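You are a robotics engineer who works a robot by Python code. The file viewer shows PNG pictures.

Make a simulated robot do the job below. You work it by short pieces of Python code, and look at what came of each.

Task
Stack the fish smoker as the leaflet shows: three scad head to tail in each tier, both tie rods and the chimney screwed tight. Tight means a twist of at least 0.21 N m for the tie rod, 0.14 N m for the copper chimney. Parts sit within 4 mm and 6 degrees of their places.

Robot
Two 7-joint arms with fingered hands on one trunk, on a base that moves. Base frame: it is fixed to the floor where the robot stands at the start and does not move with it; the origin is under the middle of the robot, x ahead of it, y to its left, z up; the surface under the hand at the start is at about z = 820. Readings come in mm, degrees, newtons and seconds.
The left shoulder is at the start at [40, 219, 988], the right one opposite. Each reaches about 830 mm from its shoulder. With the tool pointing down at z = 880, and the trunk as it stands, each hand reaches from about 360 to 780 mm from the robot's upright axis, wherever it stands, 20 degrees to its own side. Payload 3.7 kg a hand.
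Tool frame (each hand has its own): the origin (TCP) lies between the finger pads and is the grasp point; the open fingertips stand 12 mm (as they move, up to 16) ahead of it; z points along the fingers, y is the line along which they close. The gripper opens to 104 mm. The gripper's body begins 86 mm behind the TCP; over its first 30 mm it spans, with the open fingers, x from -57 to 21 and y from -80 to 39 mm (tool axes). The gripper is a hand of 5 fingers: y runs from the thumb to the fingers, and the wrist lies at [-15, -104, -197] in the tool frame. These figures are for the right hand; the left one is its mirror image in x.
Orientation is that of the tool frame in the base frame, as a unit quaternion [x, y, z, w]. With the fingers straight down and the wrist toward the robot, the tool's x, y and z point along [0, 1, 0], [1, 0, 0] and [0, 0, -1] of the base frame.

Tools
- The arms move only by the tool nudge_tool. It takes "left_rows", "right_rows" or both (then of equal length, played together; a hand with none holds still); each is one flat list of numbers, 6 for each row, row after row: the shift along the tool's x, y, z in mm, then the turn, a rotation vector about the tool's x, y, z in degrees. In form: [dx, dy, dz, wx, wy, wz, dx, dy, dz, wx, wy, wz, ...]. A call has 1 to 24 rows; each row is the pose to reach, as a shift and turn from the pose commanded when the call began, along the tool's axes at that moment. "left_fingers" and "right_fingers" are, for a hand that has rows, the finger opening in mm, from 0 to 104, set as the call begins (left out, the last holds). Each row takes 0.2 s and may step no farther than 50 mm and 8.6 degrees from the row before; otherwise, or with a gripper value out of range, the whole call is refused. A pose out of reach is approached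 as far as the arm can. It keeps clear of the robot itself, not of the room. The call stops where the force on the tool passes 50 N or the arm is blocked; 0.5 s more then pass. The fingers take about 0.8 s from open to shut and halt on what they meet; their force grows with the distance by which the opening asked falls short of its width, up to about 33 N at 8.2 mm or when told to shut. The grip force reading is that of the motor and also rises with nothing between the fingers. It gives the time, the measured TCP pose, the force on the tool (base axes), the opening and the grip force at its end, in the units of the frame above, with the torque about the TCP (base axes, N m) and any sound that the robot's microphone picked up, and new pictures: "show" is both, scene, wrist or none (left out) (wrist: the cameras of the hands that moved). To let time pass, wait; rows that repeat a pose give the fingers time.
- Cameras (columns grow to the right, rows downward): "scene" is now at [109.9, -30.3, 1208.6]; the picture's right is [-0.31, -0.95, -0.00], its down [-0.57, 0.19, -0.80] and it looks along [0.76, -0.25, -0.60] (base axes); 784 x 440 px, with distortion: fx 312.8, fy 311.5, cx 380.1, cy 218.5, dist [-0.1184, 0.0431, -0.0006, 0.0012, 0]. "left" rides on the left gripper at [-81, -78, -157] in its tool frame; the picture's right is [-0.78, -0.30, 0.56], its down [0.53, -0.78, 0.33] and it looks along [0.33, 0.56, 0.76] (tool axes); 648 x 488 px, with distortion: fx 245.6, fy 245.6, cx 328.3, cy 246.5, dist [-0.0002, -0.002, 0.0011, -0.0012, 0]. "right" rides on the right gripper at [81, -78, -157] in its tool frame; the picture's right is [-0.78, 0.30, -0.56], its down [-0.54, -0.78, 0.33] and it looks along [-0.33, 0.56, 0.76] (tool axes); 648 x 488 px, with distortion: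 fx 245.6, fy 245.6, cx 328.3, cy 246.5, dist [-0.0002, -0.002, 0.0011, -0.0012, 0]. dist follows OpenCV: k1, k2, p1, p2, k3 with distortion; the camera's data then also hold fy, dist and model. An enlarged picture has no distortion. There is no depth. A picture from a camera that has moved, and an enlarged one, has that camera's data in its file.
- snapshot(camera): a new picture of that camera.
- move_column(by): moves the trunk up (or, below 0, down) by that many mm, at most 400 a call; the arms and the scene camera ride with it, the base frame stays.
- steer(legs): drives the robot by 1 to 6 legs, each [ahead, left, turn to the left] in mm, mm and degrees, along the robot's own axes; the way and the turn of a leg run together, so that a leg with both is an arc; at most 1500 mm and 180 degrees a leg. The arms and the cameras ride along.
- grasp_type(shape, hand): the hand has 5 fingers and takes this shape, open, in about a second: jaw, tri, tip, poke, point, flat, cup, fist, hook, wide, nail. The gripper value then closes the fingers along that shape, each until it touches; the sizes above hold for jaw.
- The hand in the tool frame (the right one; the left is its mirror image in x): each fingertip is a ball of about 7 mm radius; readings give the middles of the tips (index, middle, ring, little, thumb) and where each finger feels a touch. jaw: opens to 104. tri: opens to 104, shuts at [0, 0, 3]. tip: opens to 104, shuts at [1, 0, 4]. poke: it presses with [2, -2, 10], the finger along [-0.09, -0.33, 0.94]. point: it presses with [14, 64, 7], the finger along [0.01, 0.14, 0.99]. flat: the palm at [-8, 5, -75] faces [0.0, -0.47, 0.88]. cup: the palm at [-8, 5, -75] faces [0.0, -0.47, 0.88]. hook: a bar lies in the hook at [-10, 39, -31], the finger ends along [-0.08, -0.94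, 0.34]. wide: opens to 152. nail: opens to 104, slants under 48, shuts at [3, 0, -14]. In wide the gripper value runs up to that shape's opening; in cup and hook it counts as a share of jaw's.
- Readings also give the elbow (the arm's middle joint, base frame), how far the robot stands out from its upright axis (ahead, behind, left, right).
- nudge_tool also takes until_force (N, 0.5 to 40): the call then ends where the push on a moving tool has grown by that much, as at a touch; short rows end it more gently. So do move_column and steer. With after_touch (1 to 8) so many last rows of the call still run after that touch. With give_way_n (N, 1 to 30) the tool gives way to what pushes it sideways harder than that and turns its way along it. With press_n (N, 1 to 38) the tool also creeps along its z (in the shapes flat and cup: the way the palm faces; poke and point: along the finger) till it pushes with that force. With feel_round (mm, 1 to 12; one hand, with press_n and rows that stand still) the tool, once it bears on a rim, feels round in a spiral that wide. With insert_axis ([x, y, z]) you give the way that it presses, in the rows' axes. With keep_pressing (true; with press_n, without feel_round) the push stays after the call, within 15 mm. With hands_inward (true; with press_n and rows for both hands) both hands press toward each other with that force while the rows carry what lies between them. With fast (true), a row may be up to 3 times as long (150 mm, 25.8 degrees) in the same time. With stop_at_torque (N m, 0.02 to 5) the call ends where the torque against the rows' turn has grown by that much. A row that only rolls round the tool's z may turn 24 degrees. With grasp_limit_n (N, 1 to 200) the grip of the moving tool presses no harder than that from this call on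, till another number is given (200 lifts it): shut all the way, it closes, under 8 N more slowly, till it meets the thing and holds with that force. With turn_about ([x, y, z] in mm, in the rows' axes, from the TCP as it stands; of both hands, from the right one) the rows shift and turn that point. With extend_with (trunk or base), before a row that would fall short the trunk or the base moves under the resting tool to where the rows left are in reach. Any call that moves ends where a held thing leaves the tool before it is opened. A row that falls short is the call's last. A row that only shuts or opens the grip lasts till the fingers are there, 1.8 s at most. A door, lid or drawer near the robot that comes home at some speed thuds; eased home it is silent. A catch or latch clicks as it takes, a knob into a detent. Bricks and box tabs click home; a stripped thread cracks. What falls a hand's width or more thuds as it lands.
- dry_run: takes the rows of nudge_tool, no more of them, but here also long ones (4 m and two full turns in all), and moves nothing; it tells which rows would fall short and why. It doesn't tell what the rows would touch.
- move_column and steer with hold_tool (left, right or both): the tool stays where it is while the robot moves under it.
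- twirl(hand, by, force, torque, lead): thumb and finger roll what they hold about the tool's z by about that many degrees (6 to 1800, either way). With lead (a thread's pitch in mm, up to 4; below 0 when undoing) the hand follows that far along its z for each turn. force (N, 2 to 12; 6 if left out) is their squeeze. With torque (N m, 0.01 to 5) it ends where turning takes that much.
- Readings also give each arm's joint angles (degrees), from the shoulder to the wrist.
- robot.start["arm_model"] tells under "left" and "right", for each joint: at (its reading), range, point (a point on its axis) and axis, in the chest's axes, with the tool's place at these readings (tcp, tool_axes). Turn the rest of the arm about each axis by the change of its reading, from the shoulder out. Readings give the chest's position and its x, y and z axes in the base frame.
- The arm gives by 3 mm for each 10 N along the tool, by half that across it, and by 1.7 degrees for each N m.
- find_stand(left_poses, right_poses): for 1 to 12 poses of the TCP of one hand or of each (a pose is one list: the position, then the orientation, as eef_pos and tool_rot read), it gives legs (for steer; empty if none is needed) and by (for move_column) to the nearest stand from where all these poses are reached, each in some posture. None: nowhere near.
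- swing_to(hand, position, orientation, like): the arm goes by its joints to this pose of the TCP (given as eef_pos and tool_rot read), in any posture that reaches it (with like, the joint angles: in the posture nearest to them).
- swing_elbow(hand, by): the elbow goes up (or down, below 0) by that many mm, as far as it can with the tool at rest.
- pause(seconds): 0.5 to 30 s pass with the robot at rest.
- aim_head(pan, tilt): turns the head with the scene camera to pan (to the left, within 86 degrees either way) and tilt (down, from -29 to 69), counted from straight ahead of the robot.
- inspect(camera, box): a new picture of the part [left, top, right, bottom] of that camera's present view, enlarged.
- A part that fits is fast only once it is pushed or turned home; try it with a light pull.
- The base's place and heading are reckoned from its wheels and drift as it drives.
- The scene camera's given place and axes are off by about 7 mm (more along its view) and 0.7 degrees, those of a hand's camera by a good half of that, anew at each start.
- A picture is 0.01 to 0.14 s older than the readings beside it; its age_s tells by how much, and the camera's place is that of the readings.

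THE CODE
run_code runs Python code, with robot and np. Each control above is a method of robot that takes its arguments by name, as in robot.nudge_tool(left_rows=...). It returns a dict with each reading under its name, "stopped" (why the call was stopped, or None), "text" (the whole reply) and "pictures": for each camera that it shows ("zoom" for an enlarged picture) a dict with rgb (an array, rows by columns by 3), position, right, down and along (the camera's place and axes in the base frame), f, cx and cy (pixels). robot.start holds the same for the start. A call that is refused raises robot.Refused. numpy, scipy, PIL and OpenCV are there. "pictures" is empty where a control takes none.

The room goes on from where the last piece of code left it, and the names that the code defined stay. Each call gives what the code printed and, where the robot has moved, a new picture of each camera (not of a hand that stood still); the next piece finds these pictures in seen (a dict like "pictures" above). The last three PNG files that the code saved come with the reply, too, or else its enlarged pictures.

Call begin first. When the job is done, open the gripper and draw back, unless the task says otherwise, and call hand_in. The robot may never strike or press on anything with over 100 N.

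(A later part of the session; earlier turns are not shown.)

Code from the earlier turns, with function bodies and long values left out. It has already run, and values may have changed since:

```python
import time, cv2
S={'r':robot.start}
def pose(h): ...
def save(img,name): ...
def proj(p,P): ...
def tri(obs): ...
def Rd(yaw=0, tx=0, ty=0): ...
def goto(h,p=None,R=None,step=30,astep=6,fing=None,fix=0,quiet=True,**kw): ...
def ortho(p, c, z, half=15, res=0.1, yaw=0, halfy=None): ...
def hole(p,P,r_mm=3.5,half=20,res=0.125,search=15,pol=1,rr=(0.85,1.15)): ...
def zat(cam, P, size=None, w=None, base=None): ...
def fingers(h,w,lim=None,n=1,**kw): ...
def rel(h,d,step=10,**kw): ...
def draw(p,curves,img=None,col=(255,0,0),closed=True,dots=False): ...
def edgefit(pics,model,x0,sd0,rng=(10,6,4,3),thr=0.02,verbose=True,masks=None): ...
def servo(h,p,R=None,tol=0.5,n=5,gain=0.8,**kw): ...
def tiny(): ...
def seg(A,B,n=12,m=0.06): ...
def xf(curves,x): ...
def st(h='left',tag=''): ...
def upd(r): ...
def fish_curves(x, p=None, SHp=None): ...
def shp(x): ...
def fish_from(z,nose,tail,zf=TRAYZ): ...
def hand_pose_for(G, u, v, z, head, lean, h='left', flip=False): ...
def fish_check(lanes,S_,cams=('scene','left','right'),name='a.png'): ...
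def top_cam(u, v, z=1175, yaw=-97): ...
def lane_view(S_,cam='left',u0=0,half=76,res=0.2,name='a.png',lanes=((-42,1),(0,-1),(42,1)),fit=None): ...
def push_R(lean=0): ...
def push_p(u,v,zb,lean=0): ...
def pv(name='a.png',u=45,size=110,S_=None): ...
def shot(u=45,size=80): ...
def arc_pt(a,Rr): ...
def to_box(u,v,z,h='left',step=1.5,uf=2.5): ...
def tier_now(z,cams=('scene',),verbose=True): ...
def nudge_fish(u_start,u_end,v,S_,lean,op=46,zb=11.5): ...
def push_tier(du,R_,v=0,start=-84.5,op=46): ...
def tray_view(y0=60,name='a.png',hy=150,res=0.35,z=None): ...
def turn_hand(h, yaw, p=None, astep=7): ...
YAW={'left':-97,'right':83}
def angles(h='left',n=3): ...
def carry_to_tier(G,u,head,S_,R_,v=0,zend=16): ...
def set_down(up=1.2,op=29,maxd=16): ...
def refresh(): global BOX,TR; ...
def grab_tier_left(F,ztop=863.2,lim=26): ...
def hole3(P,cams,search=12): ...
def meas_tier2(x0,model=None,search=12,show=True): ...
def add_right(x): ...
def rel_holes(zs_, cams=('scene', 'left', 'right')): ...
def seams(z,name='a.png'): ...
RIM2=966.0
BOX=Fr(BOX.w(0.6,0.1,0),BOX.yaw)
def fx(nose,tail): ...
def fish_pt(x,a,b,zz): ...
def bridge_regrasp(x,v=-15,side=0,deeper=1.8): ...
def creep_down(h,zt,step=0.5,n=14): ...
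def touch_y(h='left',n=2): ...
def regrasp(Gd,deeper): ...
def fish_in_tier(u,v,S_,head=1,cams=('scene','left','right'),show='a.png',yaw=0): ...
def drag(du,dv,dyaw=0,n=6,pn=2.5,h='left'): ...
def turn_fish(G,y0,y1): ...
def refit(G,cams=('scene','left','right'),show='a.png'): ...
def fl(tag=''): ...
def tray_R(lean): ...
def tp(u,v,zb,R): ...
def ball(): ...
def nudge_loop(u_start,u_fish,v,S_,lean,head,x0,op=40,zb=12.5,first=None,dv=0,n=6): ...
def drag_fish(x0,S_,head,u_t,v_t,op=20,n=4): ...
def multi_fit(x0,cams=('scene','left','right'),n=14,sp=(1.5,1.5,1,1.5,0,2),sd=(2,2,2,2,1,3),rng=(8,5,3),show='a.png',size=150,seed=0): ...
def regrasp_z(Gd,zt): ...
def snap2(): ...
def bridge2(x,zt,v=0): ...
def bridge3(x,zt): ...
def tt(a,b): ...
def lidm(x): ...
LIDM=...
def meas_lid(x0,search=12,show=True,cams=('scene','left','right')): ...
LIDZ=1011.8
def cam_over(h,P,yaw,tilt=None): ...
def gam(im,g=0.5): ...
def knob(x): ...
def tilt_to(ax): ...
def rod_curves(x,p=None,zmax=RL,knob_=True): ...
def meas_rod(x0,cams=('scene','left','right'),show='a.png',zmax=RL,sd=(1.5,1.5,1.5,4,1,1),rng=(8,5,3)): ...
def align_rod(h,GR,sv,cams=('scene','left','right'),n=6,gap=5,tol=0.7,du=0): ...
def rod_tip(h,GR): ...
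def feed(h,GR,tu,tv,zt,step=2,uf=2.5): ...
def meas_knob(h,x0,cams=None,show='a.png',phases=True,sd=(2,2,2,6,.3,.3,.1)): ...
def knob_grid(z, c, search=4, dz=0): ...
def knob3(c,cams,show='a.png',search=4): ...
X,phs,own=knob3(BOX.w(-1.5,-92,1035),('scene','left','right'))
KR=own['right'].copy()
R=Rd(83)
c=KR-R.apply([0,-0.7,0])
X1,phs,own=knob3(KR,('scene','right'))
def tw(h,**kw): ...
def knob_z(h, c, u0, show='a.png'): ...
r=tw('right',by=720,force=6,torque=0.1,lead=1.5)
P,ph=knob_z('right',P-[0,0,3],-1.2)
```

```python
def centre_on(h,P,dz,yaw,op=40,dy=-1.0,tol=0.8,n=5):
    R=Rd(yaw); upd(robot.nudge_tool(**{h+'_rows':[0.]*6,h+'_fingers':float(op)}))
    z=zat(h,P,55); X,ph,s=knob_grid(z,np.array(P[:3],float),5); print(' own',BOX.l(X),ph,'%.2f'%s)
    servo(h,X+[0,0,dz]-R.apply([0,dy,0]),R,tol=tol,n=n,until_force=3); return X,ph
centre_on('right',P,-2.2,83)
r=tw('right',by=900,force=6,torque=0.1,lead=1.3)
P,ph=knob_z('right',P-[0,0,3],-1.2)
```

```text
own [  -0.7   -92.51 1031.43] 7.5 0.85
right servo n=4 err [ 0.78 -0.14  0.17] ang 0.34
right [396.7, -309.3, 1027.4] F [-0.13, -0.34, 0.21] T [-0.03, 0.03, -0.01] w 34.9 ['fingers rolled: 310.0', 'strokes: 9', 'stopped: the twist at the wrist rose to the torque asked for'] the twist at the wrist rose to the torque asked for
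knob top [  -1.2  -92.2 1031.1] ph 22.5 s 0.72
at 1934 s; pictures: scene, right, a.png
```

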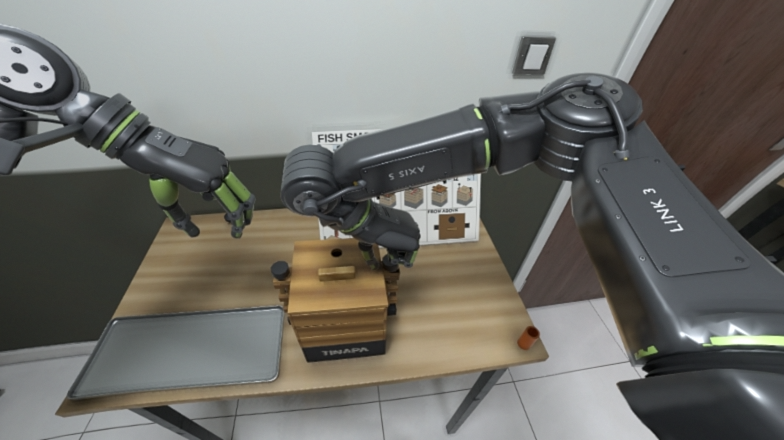

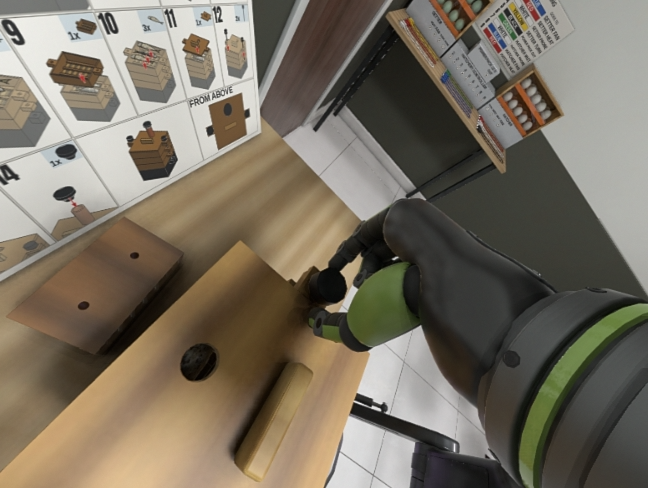

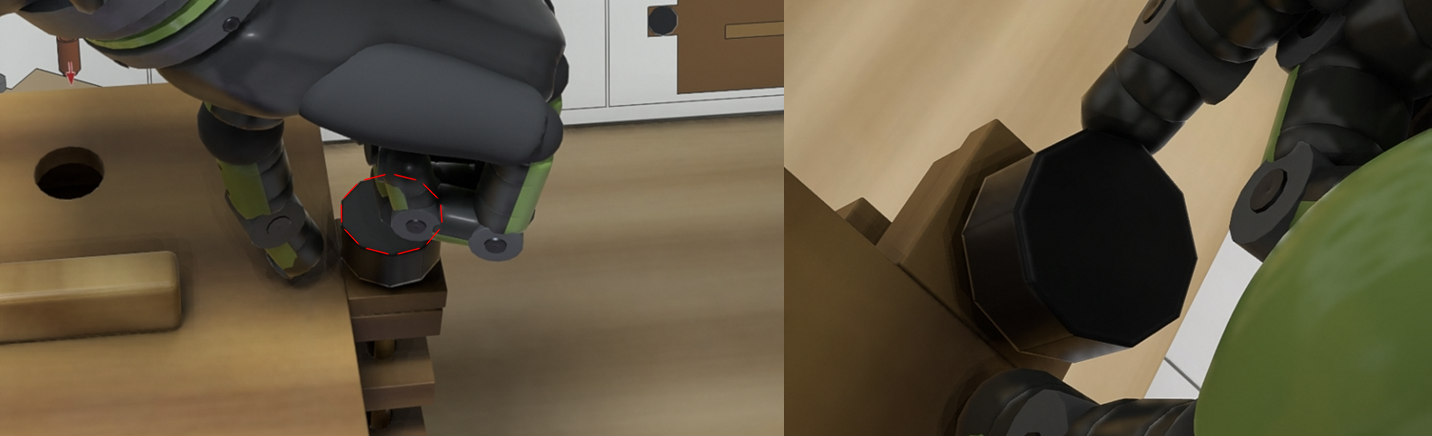

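```python
print(r['text'])
def yaw_of(h): return np.degrees(np.arctan2(*pose(h)[1].apply([0,1,0])[[1,0]]))
print(yaw_of('right'))
fingers('right',46); rel('right',[0,0,35],step=5,until_force=3)
YAW['right']=yaw_of('right'); p=pose('right')[0]
turn_hand('right',83,p+[0,0,10]); st('right'); print(S['r']['right_joint angles'])
rel_holes([RIM2],cams=('scene',)); tiny()
```

```text
time_s: 1933.9
left_eef_pos: [404.4, -68.7, 1149.9]
left_tool_rot: [0.998, -0.06, 0.001, 0.0]
left_wrist_force: [-0.2, -0.5, -0.1]
left_mean force: [-0.16, 0.05, -0.17]
left_wrist_torque: [0.01, 0.03, 0.01]
left_gripper_width: 43.7
left_finger_force: 0.1
left_shape: tri
left_fingertips: [[-8.0, 29.1, 4.1], [8.1, 30.3, 4.5], [25.1, -7.5, -55.0], [35.9, -8.9, -62.1], [-0.4, -30.1, 2.4]]
left_joint angles: [83.2, 40.8, -57.6, 94.6, 111.9, -90.2, -39.3]
left_elbow: [251.7, 220.7, 1213.6]
right_eef_pos: [396.7, -309.3, 1027.4]
right_tool_rot: [0.999, 0.038, 0.0, 0.0]
right_wrist_force: [0.5, -0.5, 0.0]
right_mean force: [-0.13, -0.34, 0.21]
right_wrist_torque: [-0.03, 0.03, -0.01]
right_gripper_width: 34.9
right_finger_force: 0.0
right_shape: tip
right_fingertips: [[0.1, 23.8, 5.1], [-7.5, -4.3, -47.6], [-25.3, -6.4, -58.3], [-35.8, -7.8, -63.8], [0.0, -25.8, 3.0]]
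right_touch: [[-0.9, 18.6, 4.3], -, -, -, -]
right_joint angles: [103.6, 16.8, -107.0, 100.4, -88.1, 111.1, -14.1]
right_elbow: [303.3, -483.4, 1295.8]
trunk travel left (down, up): [-468.0, 3.0]
robot x, y, heading: [-36.7, -192.7, 0.4]
stands out: [524.0, 290.0, 493.0, 354.0]
chest position: [-35.2, -191.8, 1231.0]
chest axes: [[1.0, 0.0043, -0.0031], [-0.0043, 1.0, -0.0007], [0.0031, 0.0007, 1.0]]
head pan, tilt: [-14.0, 42.1]
fingers rolled: 310.0
strokes: 9
stopped: the twist at the wrist rose to the torque asked for
-85.64326235223916
right w 46.0 gf 0.0 F [0.9, -0.1, -0.2] p [396.7, -309.2, 1027.4] tips [[0.2, 29.8, 4.4], [-9.0, -4.7, -48.0], [-25.3, -6.3, -56.9], [-35.7, -8.7, -61.7], [-0.5, -30.6, 3.7]] [] None
right at [ 396.  -309.9 1070.7] err [-0.8 -0.3 -1.8] ang 26.10 q [96.1, 54.7, -90.4, 118.0, -89.8, 55.5, -171.7] F [-0.6, -0.6, -0.4]
 t=1943.8 p [396.0, -309.9, 1070.7] w 46.0 gf 0.1 F [-0.6, -0.6, -0.4] tips [[0.2, 29.8, 4.4], [-9.0, -4.7, -48.0], [-0.5, -30.6, 3.7]] touch None 
[96.1, 54.7, -90.4, 118.0, -89.8, 55.5, -171.7]
scene L ['966:(1.1,0.6) s0.54']
scene R ['966:(-2.0,4.5) s0.54']
at 1944 s; pictures: scene, right
```

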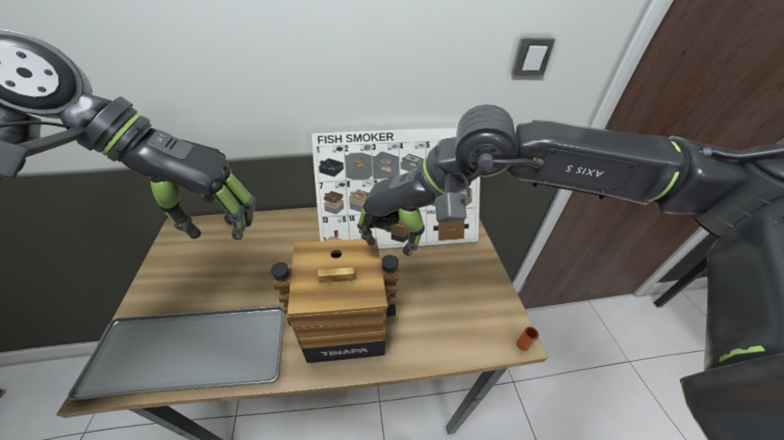

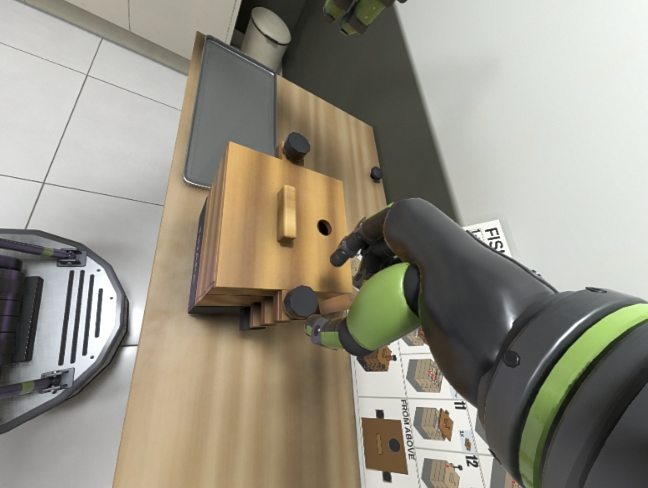

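```python
YAW['right']=417
R=Rd(50)
goto('right',[431,-425,1070],R,step=15); goto('right',[431,-425,885],R,step=15,until_force=5); upd(robot.pause(seconds=0.5)); print(S['r']['right_joint angles'])
z=zat('right',BOX.w(-1,-92,1015),55); z2=zat('right',BOX.w(-1,-92,930),170); save(np.hstack([gam(z['rgb'],.7),z2['rgb']]),'a.png'); print(BOX.l(z['position']))
```

```text
right at [ 401.  -324.2 1070.9] err [-30.  100.8   0.9] ang 5.00 q [95.9, 56.6, -90.5, 118.2, -90.6, 55.9, -171.6] F [1.3, -1.0, -0.1]
right at [ 401.7 -333.  1056.8] err [-29.3  92.  171.8] ang 4.39 q [103.5, 57.3, -102.0, 118.1, -88.8, 49.6, -172.6] F [0.1, -0.1, 0.8]
[103.5, 57.3, -102.0, 118.1, -88.8, 49.5, -172.6]
[-107.84 -140.77 1217.83]
at 1947 s; pictures: scene, right, a.png
```

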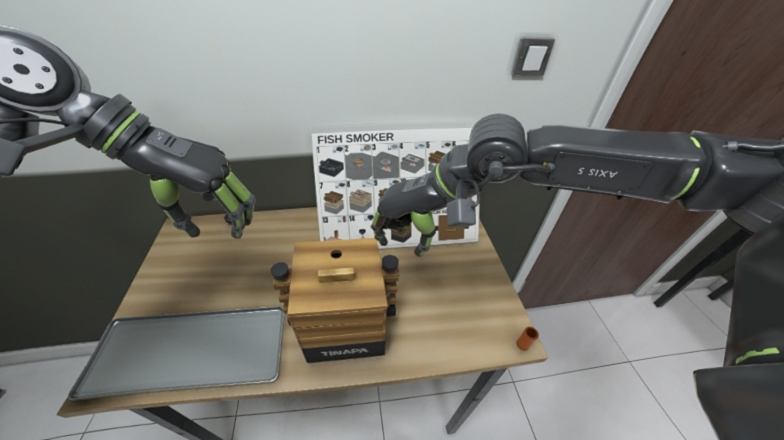

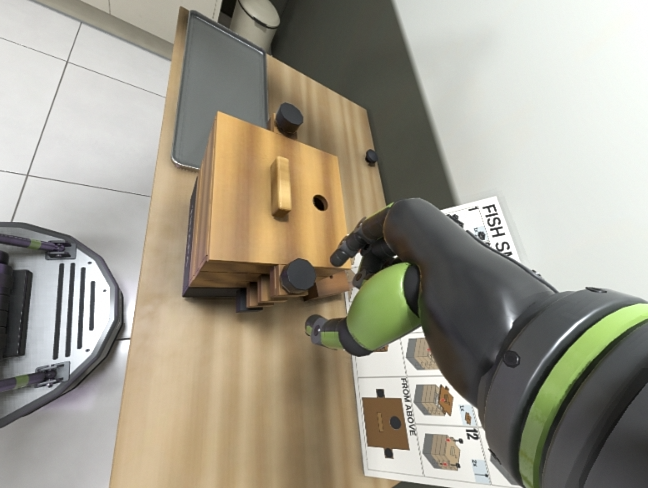

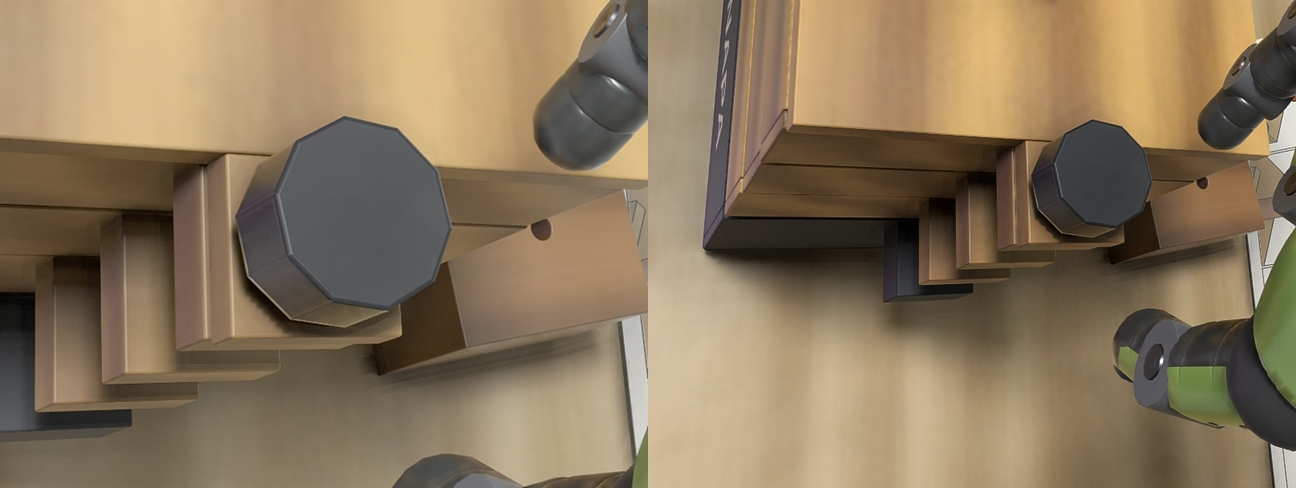

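```python
def go(h,p,R=None,tol=6,**kw):
    r=goto(h,p,R,**kw); p1,R1=pose(h)
    if r['stopped'] or np.linalg.norm(p1-np.array(p))>tol or (R is not None and np.degrees((R1.inv()*R).magnitude())>3): raise RuntimeError('not reached')
    return r
YAW['right']=360+yaw_of('right')
p=pose('right')[0]
go('right',[398,-322,1090],Rd(40))
turn_hand('right',83,[398,-322,1090]); print(S['r']['right_joint angles'],yaw_of('right'))
R=Rd(50)
go('right',[431,-425,1070],R,step=15); go('right',[431,-425,885],R,step=15,until_force=5); upd(robot.pause(seconds=0.5)); print(S['r']['right_joint angles'])
z=zat('right',BOX.w(-1,-92,1015),55); z2=zat('right',BOX.w(-1,-92,930),170); save(np.hstack([gam(z['rgb'],.7),z2['rgb']]),'a.png'); print(BOX.l(z['position']))
```

```text
right at [ 398.3 -319.1 1088.7] err [ 1.35  3.27 -0.7 ] ang 0.29 q [112.6, 29.9, -103.9, 120.0, -103.9, 100.9, -54.1] F [-0.1, 0.5, -0.1]
right at [ 396.2 -323.1 1092.5] err [-1.1  -0.85  2.9 ] ang 0.33 q [118.3, 12.9, -119.8, 87.4, -59.5, 108.0, 0.9] F [0.4, -0.7, 0.4]
[125.4, 46.6, -127.3, 106.4, -42.3, 46.0, 132.0] 83.11855500998227
right at [ 432.3 -427.3  882.8] err [ 1.3 -2.3 -2.2] ang 0.12 q [95.8, 58.8, -126.8, 102.5, -84.7, 21.7, 166.3] F [-0.2, 0.0, 0.9]
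[95.6, 58.8, -126.9, 102.4, -85.0, 21.4, 166.4]
Traceback (most recent call last):
  File "code230", line 12, in <module>
    z=zat('right',BOX.w(-1,-92,1015),55); z2=zat('right',BOX.w(-1,-92,930),170); save(np.hstack([gam(z['rgb'],.7),z2['rgb']]),'a.png'); print(BOX.l(z['position']))
                                                                                                     ~^^^^^^^
TypeError: 'NoneType' object is not subscriptable
at 1974 s; pictures: scene, right, left, 3403_zoom.png
```

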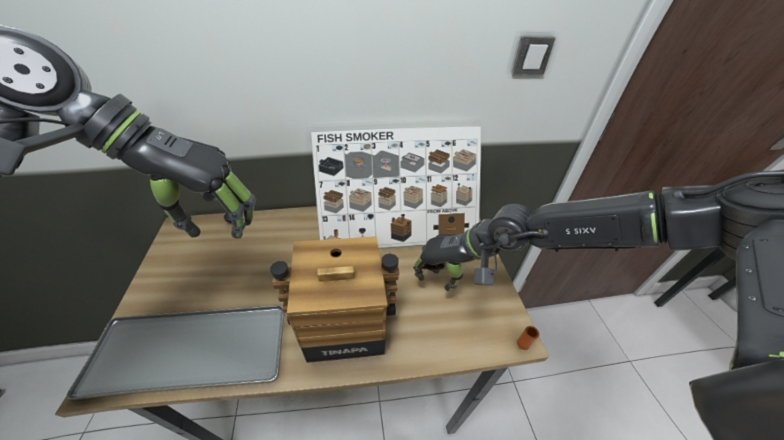

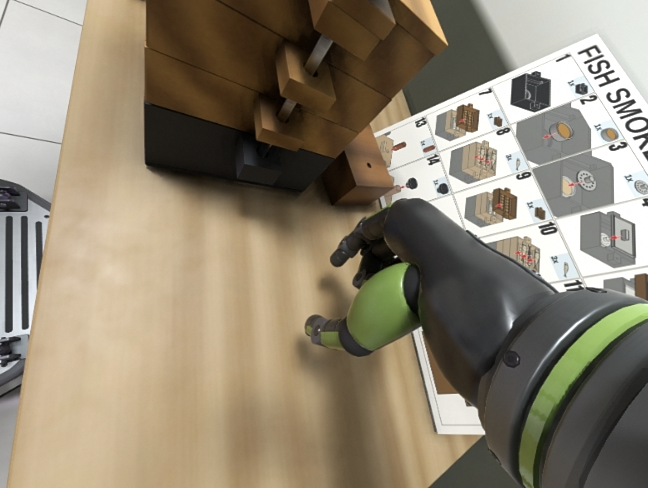

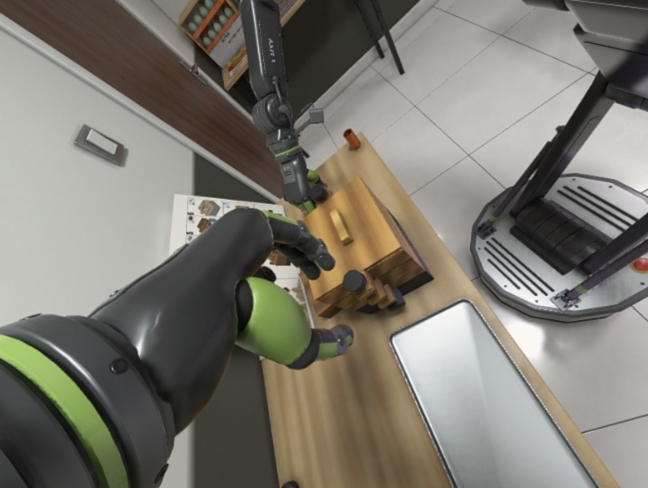

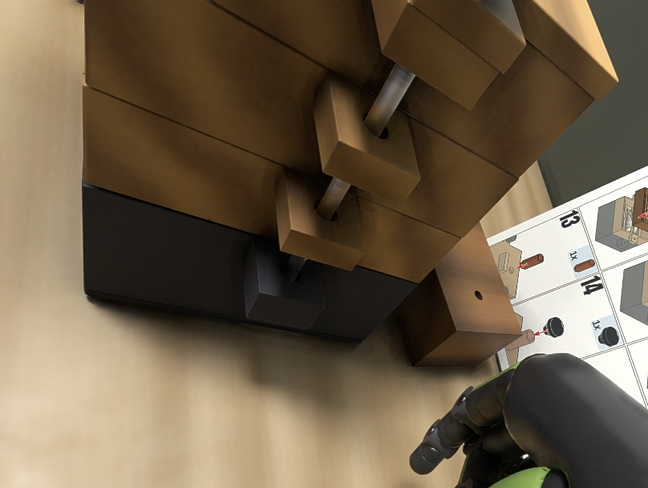

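```python
R=Rd(55,tx=-20)
print(R.apply([0,0,1]))
go('right',[440,-420,925],R,step=10,astep=3,until_force=5); upd(robot.pause(seconds=0.5)); print(S['r']['right_joint angles'])
z=zat('right',BOX.w(-1,-92,1015),55); z2=zat('right',BOX.w(-1,-92,880),60); save(np.hstack([gam(z['rgb'],.7),gam(z2['rgb'],.6)]),'a.png'); print(BOX.l(z['position']))
```

```text
[ 0.2   0.28 -0.94]
[74.2, 70.1, -99.6, 103.1, -48.7, 19.5, 118.1]
[ -82.88 -268.41 1049.78]
at 1977 s; pictures: scene, right, a.png
```

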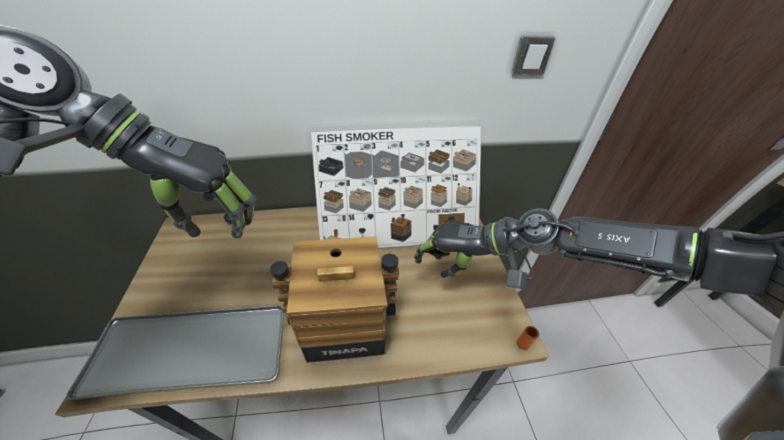

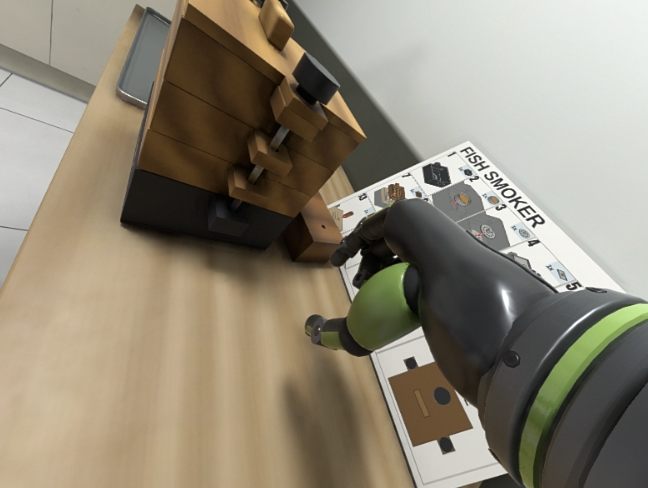

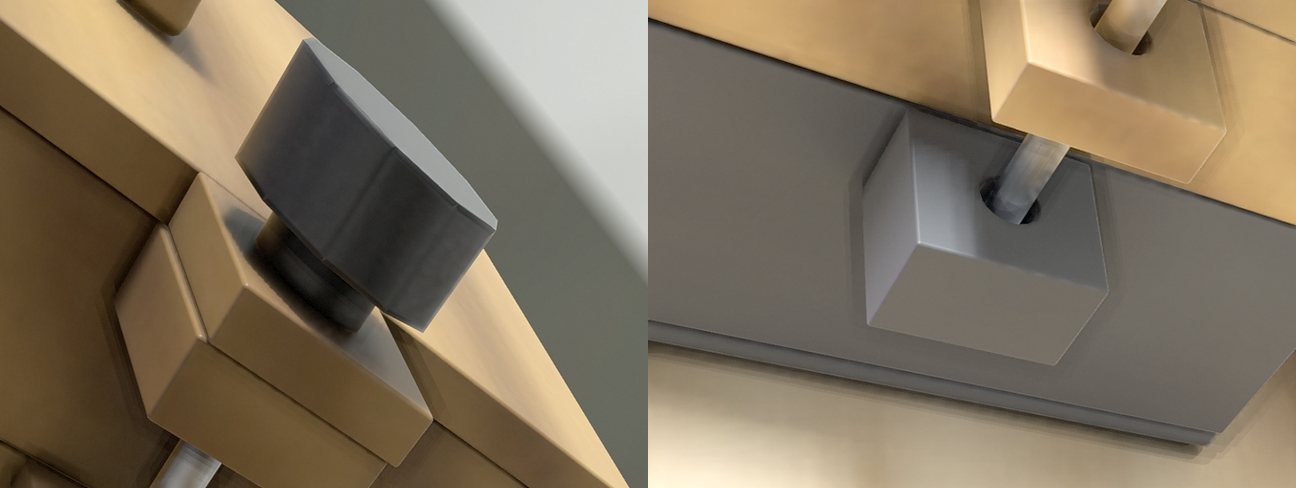

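```python
go('right',[431,-425,1000],Rd(70),step=15); go('right',[420,-400,1090],Rd(90),step=15)
upd(robot.grasp_type(shape='tri',hand='right'))
PR=BOX.w(-0.9,-92.3,1031.0)
go('right',PR+[0,0,45],Rd(112.5),fing=46); go('right',PR+[0,0,16],Rd(112.5),step=8,until_force=3); upd(robot.pause(seconds=0.5))
X,phs,own=knob3(PR,('scene','right'))
def torq(h,n=6):
    T=[];F=[]
    for k in range(n):
        r=upd(robot.nudge_tool(**{h+'_rows':[0.]*6})); T.append(r[h+'_wrist_torque']); F.append(r[h+'_wrist_force'])
    return np.mean(T,0),np.mean(F,0),np.std(T,0)[2]
print(torq('right',10))
```

```text
right at [ 421.6 -397.3 1090. ] err [1.6 2.7 0. ] ang 0.28 q [104.3, 56.7, -99.1, 94.4, -51.6, 70.3, 122.4] F [-1.0, 0.6, 0.1]
right at [ 392.2 -315.  1074.4] err [-2.92 -2.78 -1.6 ] ang 0.12 q [100.3, 44.0, -96.5, 94.7, -49.1, 73.7, 113.1] F [0.5, -0.6, 0.1]
   scene [  -1.49  -92.2  1031.  ] ph 21.0 s 0.97
   right [  -0.81  -92.87 1031.  ] ph 21.0 s 0.82
knob [  -0.67  -92.32 1030.05] [0. 0.]
(array([-0.  ,  0.01, -0.  ]), array([-0.  ,  0.11, -0.03]), np.float64(0.016155494421403512))
at 1990 s; pictures: scene, right, a.png
```

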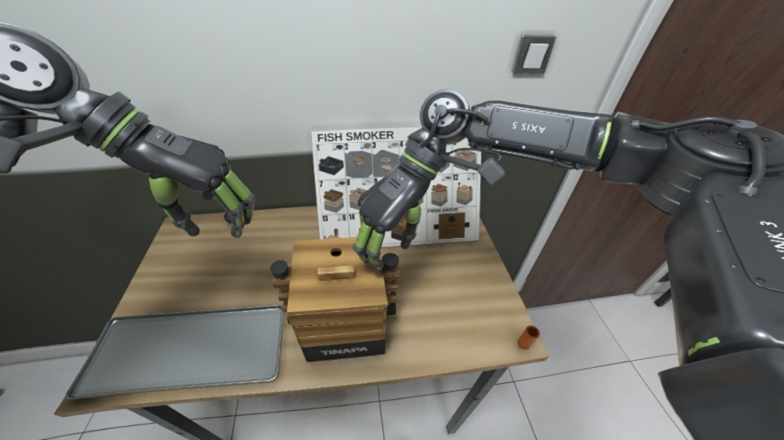

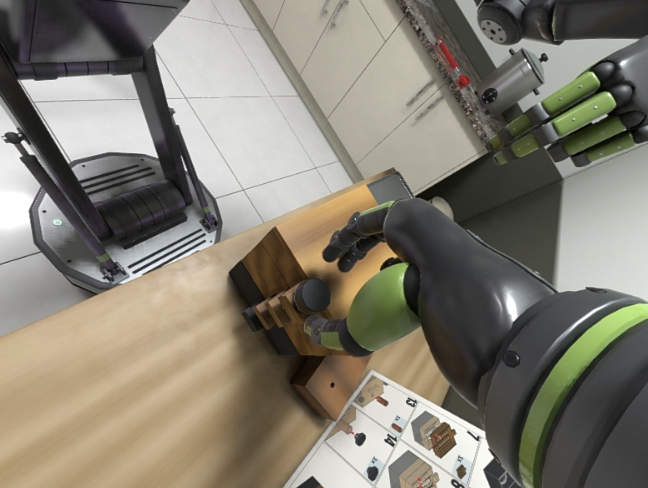

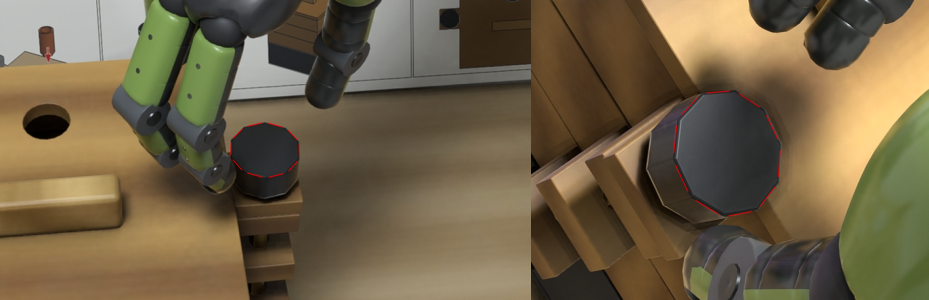

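```python
def grip_knob(h,P,yaw,lim=30,dz=-3.0,dy=-2.2):
    R=Rd(yaw); c=np.array(P)-R.apply([0,dy,0])
    go(h,c+[0,0,4],R,step=3,until_force=3)
    servo(h,c+[0,0,dz],R,tol=0.8,n=5,until_force=3)
    upd(robot.nudge_tool(**{h+'_rows':[0.]*6*3,h+'_fingers':0},grasp_limit_n=lim)); st(h,'closed')
def twist(h,P,deg,limit=0.3):
    p,R=pose(h); a=R.inv().apply(np.array(P)-p); a[2]=0
    n=int(np.ceil(abs(deg)/1.5)); rows=[float(x) for k in range(1,n+1) for x in (0,0,0,0,0,deg*k/n)]
    r=upd(robot.nudge_tool(**{h+'_rows':rows},turn_about=[float(x) for x in a],stop_at_torque=limit))
    T,F,s=torq(h,4); r=S['r']
    print('yaw %.1f'%yaw_of(h),'Tz %.3f'%T[2],'Txy',np.round(T[:2],2),'F',np.round(F,1),'gf',r[h+'_finger_force'],'tips',[r[h+'_fingertips'][i][:2] for i in (0,1,4)]); return T[2]
KR=own['right'].copy(); KR[2]=1030.7
grip_knob('right',KR,111); print(torq('right'))
for k in range(8):
    T=twist('right',KR,3,0.15)
    if T>0.2: break
z=zat('right',KR,55); X,ph,s=knob_grid(z,KR,4); print(ph,s); save(draw(z,knob(np.r_[X,ph,0,0,14.9]),closed=False),'a.png')
```

```text
right servo n=4 err [0.44 1.04 0.  ] ang 0.42
closed t=1996.5 p [394.5, -310.6, 1027.2] w 17.2 gf 26.5 F [-0.11, 0.04, 0.01] tips [[11.3, 13.1, 3.2], [-14.9, 10.1, 2.7], [1.2, -21.6, 2.9]] touch [[9.0, 11.0, 3.7], [-11.2, 6.8, 1.8], [-0.1, -17.2, 2.9]] 
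(array([ 0.1 , -0.03,  0.04]), array([8.98, 3.58, 0.07]), np.float64(0.07274384280931731))
yaw 108.4 Tz 0.080 Txy [ 0.1  -0.01] F [ 9.2  2.6 -0.4] gf 29.8 tips [[8.1, 14.7], [-8.6, 9.1], [0.1, -22.1]]
yaw 105.2 Tz 0.065 Txy [ 0.06 -0.01] F [ 8.   1.5 -0. ] gf 30.2 tips [[8.1, 14.7], [-8.6, 9.1], [0.1, -22.1]]
yaw 102.3 Tz 0.068 Txy [ 0.1  -0.04] F [7.  2.  0.2] gf 30.1 tips [[8.8, 15.6], [-8.6, 9.1], [-0.2, -21.6]]
yaw 99.2 Tz 0.103 Txy [ 0.09 -0.05] F [9.6 1.6 0. ] gf 29.9 tips [[8.8, 15.6], [-8.6, 9.1], [-0.1, -21.1]]
yaw 96.4 Tz 0.092 Txy [ 0.08 -0.06] F [ 9.4  1.5 -0.1] gf 30.2 tips [[8.8, 15.6], [-8.5, 9.9], [-0.1, -21.1]]
yaw 93.4 Tz 0.075 Txy [ 0.07 -0.08] F [ 8.3 -0.  -0.2] gf 29.9 tips [[8.8, 15.6], [-8.5, 9.9], [-0.1, -21.1]]
yaw 90.3 Tz 0.108 Txy [ 0.12 -0.06] F [ 8.5 -0.3 -0. ] gf 30.0 tips [[8.8, 15.6], [-8.5, 9.9], [-0.1, -21.1]]
yaw 87.5 Tz 0.125 Txy [ 0.11 -0.05] F [ 8.3 -0.6  0.1] gf 29.7 tips [[8.8, 15.6], [-8.5, 9.9], [-0.1, -21.1]]
24.0 0.68597543
at 2019 s; pictures: scene, right, a.png
```

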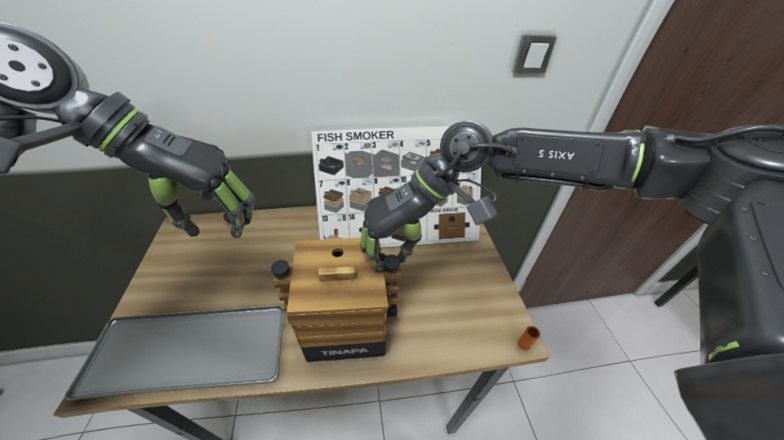

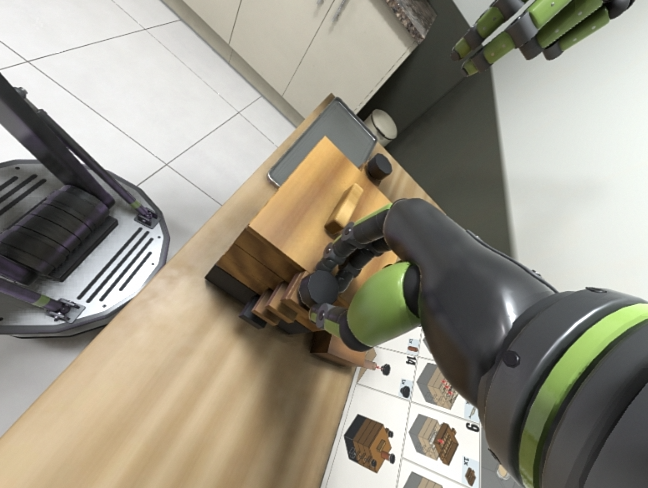

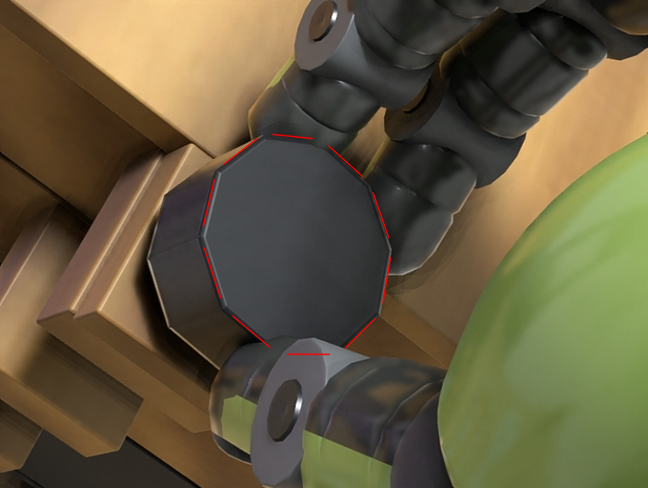

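```python
def null_force(h,n=5,tol=1.2,k=0.22):
    for i in range(n):
        T,F,s=torq(h,3); print('  F',np.round(F,1),'T',np.round(T,2),pose(h)[0])
        if np.linalg.norm(F)<tol: break
        d=pose(h)[1].inv().apply(np.clip(F*k,-1.5,1.5)); upd(robot.nudge_tool(**{h+'_rows':[*map(float,d),0,0,0]}))
    return T,F
null_force('right'); st('right')
Xh,r_,s,v,uv=hole(zat('scene',BOX.w(40,0,LIDZ),50),BOX.w(40,0,LIDZ),10.4,half=22,search=6,rr=(.95,1.05),res=0.2); print('chimney hole',BOX.l(Xh),s)
z=zat('scene',BOX.w(-75,0,850),110); save(draw(z,[seg(BOX.w(-75,-77,820),BOX.w(-75,77,820)),seg(BOX.w(-75,-77,820),BOX.w(-75,-77,890)),seg(BOX.w(-75,77,820),BOX.w(-75,77,890))],closed=False),'a.png')
```

```text
F [ 8.5 -0.2  0.3] T [ 0.08 -0.05  0.09] [ 399.7 -311.2 1028.2]
  F [6.9 0.6 0.4] T [ 0.1  -0.05  0.07] [ 399.6 -312.9 1028. ]
  F [ 3.8 -1.4  1.1] T [ 0.1  -0.01  0.07] [ 399.7 -312.8 1027.9]
  F [2.6 0.5 0.7] T [ 0.08 -0.05  0.03] [ 399.7 -312.9 1027.9]
  F [ 2.8 -0.6  0.1] T [ 0.08 -0.03  0.02] [ 399.7 -312.8 1028.1]
 t=2027.4 p [399.7, -312.8, 1028.1] w 13.3 gf 30.0 F [2.0, -1.3, -0.2] tips [[8.8, 15.6, 3.8], [-9.2, 9.6, 3.4], [1.1, -20.3, 1.3]] touch [[10.0, 11.2, 4.2], [-5.3, 6.9, 6.8], [2.1, -16.8, 2.4]] 
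chimney hole [  40.65   -4.1  1011.8 ] 0.9940909743309021
at 2027 s; pictures: scene, a.png
```

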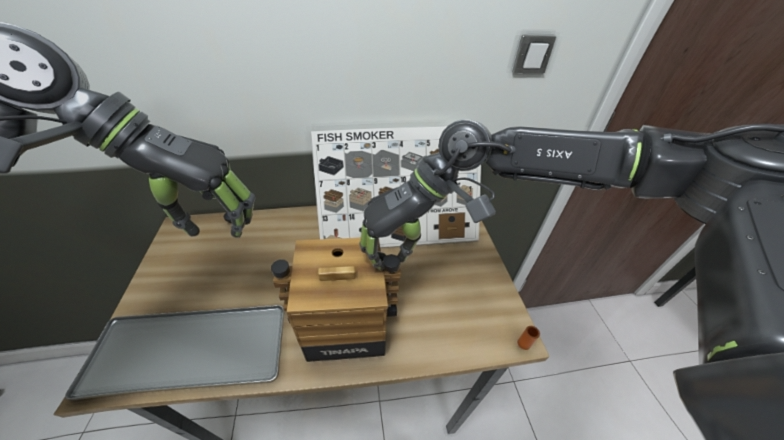

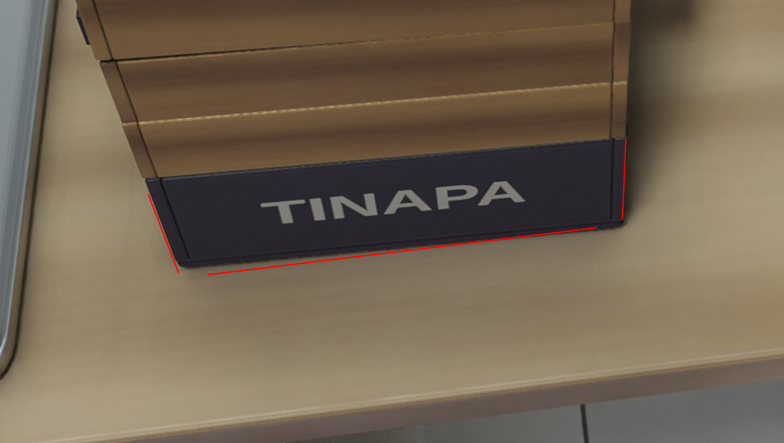

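```python
fingers('right',46); rel('right',[0,0,30],step=5,until_force=3); go('right',BOX.w(30,-220,1100),Rd(83),step=15); upd(robot.pause(seconds=0.5))
def stack_pose(show='a.png',cams=('scene','left','right')):
    XR,ph,o=knob3(BOX.w(-1,-92,1031),cams,show=None,search=7); XL,ph2,o2=knob3(BOX.w(-1,91.5,KLZ),cams,show=None,search=7)
    return XL,XR
KLZ=1034.3
XL,XR=stack_pose()
x=meas_lid([*BOX.w(0.8,-2.5,LIDZ),BOX.yaw-1.5,0,0],search=3) if False else None
zs=[zat('scene',BOX.w(0,0,LIDZ),172),zat('left',BOX.w(0,20,LIDZ),190),zat('right',BOX.w(0,-20,LIDZ),190)]
LIDM2=[c for c in LIDM if not (len(c)==20)]
d=XL-XR; x=edgefit(zs,lambda x:xf(LIDM2,x),np.r_[(XL[:2]+XR[:2])/2+[0.8,0],LIDZ,np.degrees(np.arctan2(d[1],d[0]))-90,0,0],(1,1,1,.5,.5,.5),rng=(8,5,3)); print(BOX.l(x[:3]),x[3]-BOX.yaw,x[4:])
save(np.hstack([cv2.resize(draw(z,xf(LIDM2,x),closed=False),None,fx=330/z['rgb'].shape[0],fy=330/z['rgb'].shape[0],interpolation=cv2.INTER_AREA) for z in zs]),'a.png')
```

```text
right w 47.2 gf 0.0 F [-0.2, 0.4, 0.1] p [399.8, -313.4, 1028.3] tips [[9.9, 29.8, 3.4], [-9.1, 30.1, 3.8], [-25.0, -6.0, -57.0], [-36.0, -8.2, -62.3], [1.6, -31.1, 2.7]] [] None
   scene [  -4.37  -93.89 1031.  ] ph 19.5 s 0.96
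   left [  -5.41  -92.81 1031.  ] ph 19.5 s 1.01
   right [  -3.77  -96.39 1031.  ] ph 24.0 s 0.98
knob [  -3.85  -94.55 1029.46] [0.7 1.  0.6]
   scene [   1.23   89.53 1034.3 ] ph 4.5 s 0.89
   left [   0.07   89.09 1034.3 ] ph 1.5 s 0.88
   right [   1.05   86.03 1034.3 ] ph 4.5 s 0.84
knob [   1.17   88.95 1033.3 ] [1.  0.8 0.6]
fit [ 407.28 -223.85 1011.5    -8.41    0.55    0.13] inl 100/240
[   0.54   -3.11 1011.5 ] -1.4939782861878133 [0.55 0.13]
at 2035 s; pictures: scene, right, a.png
```

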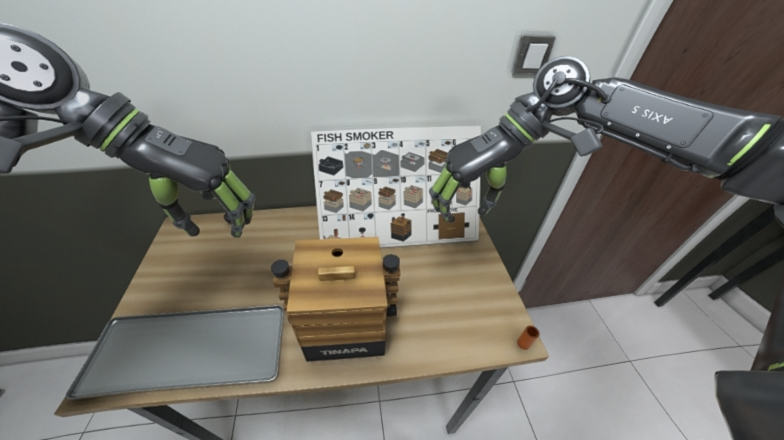

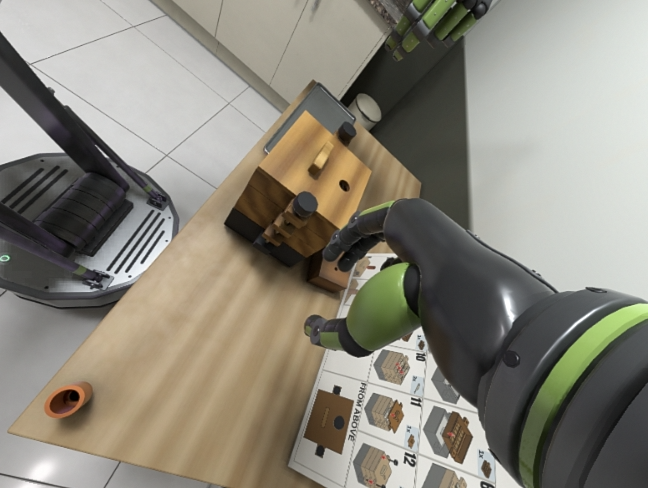

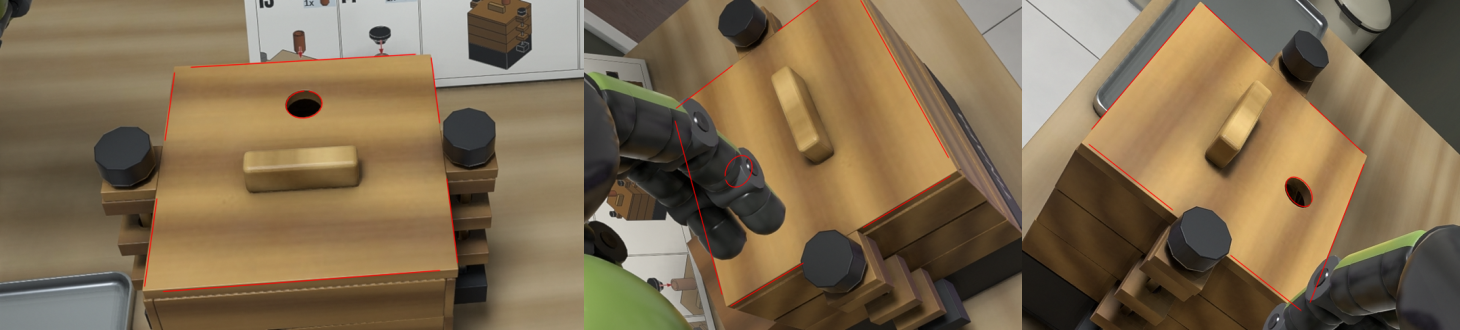

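```python
PL=XL.copy(); PL[2]=1034.0
upd(robot.aim_head(pan=0,tilt=42))
upd(robot.grasp_type(shape='tip',hand='left'))
go('left',PL+[0,0,50],Rd(-97),fing=44); go('left',PL+[0,0,15],Rd(-97),step=8,until_force=3); upd(robot.pause(seconds=0.5))
X,phs,own=knob3(PL,('scene','left','right')); PL=own['left'].copy(); uL=BOX.l(own['scene'])[0]
R=Rd(-97); c=PL-R.apply([0,-0.8,0])
go('left',c+[0,0,3],R,step=3,until_force=3)
servo('left',c+[0,0,-3.0],R,tol=0.8,n=5,until_force=3)
r=tw('left',by=600,force=6,lead=1.3)
P,ph=knob_z('left',PL-[0,0,2],uL)
```

```text
left at [ 416.9 -134.8 1082.9] err [-2.09 -2.26 -1.1 ] ang 0.20 q [77.6, 32.6, -62.1, 93.2, 103.2, -82.3, -38.2] F [0.5, -0.1, -0.6]
   scene [   1.06   90.02 1034.  ] ph 3.0 s 0.88
   left [   0.95   88.49 1034.  ] ph 3.0 s 0.87
   right [   1.     86.84 1034.  ] ph 4.5 s 0.74
knob [   1.2    89.06 1033.46] [1.1 0.8 0.6]
left servo n=4 err [-1.12 -0.04 -0.7 ] ang 0.25
left [417.8, -133.8, 1030.3] F [-0.15, 0.18, 0.1] T [-0.01, -0.03, 0.02] w 35.6 ['fingers rolled: 599.0', 'strokes: 18'] None
knob top [   1.06   89.91 1031.87] ph 4.5 s 0.97
at 2085 s; pictures: scene, left, a.png
```

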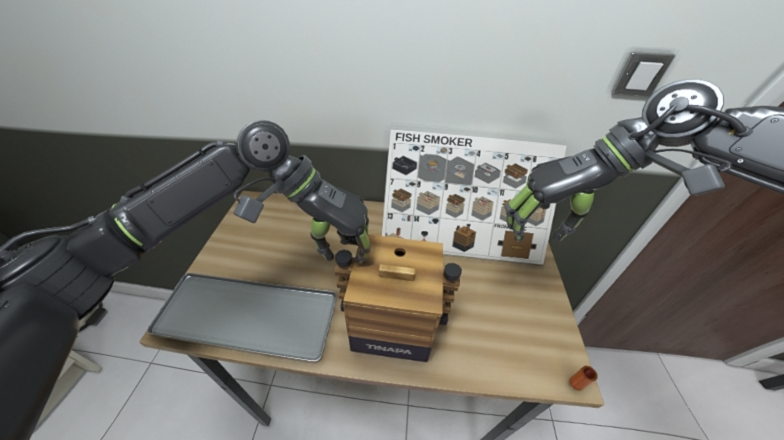

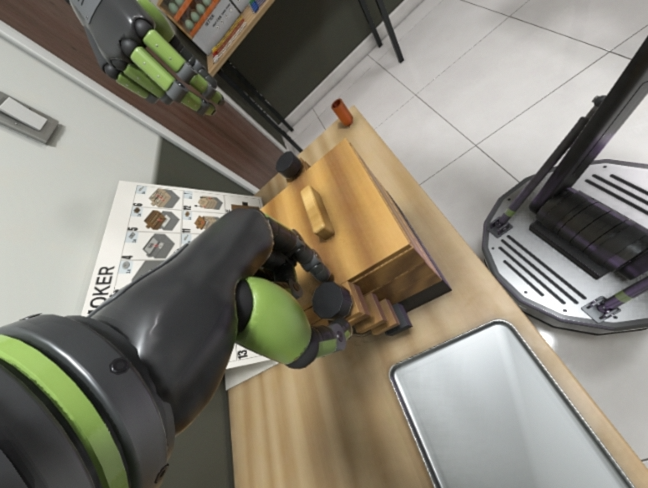

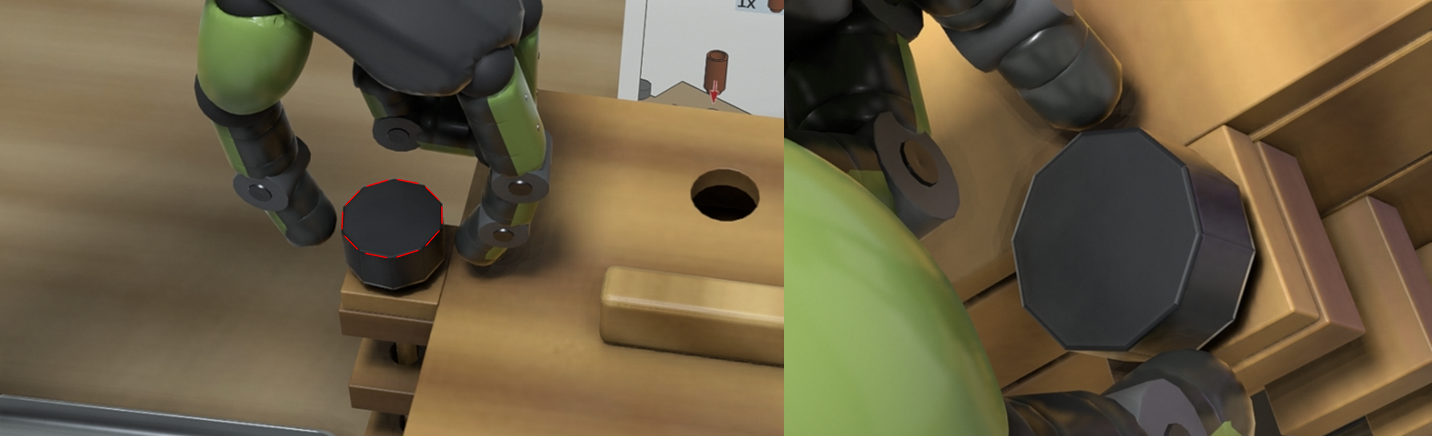

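```python
for k in range(3):
    r=tw('left',by=200,force=6,lead=1.3); z0=P[2]
    P,ph=knob_z('left',P,uL)
    if r['stopped'] or z0-P[2]<0.25: break
```

```text
left [417.8, -134.2, 1028.2] F [-0.06, 0.19, 0.16] T [-0.02, -0.03, 0.0] w 36.2 ['fingers rolled: 200.0', 'strokes: 8'] None
knob top [   1.06   89.94 1030.83] ph 18.0 s 0.92
left [418.2, -134.1, 1027.4] F [-0.15, 0.01, -0.03] T [-0.01, -0.03, 0.02] w 35.4 ['fingers rolled: 197.0', 'strokes: 7'] None
knob top [   1.06   89.88 1030.33] ph 22.5 s 0.91
left [417.6, -133.9, 1027.1] F [0.23, 0.17, 0.25] T [0.01, 0.0, -0.04] w 37.3 ['fingers rolled: 198.0', 'strokes: 9'] None
knob top [   1.06   89.93 1030.18] ph 27.0 s 0.92
at 2142 s; pictures: scene, a.png
```

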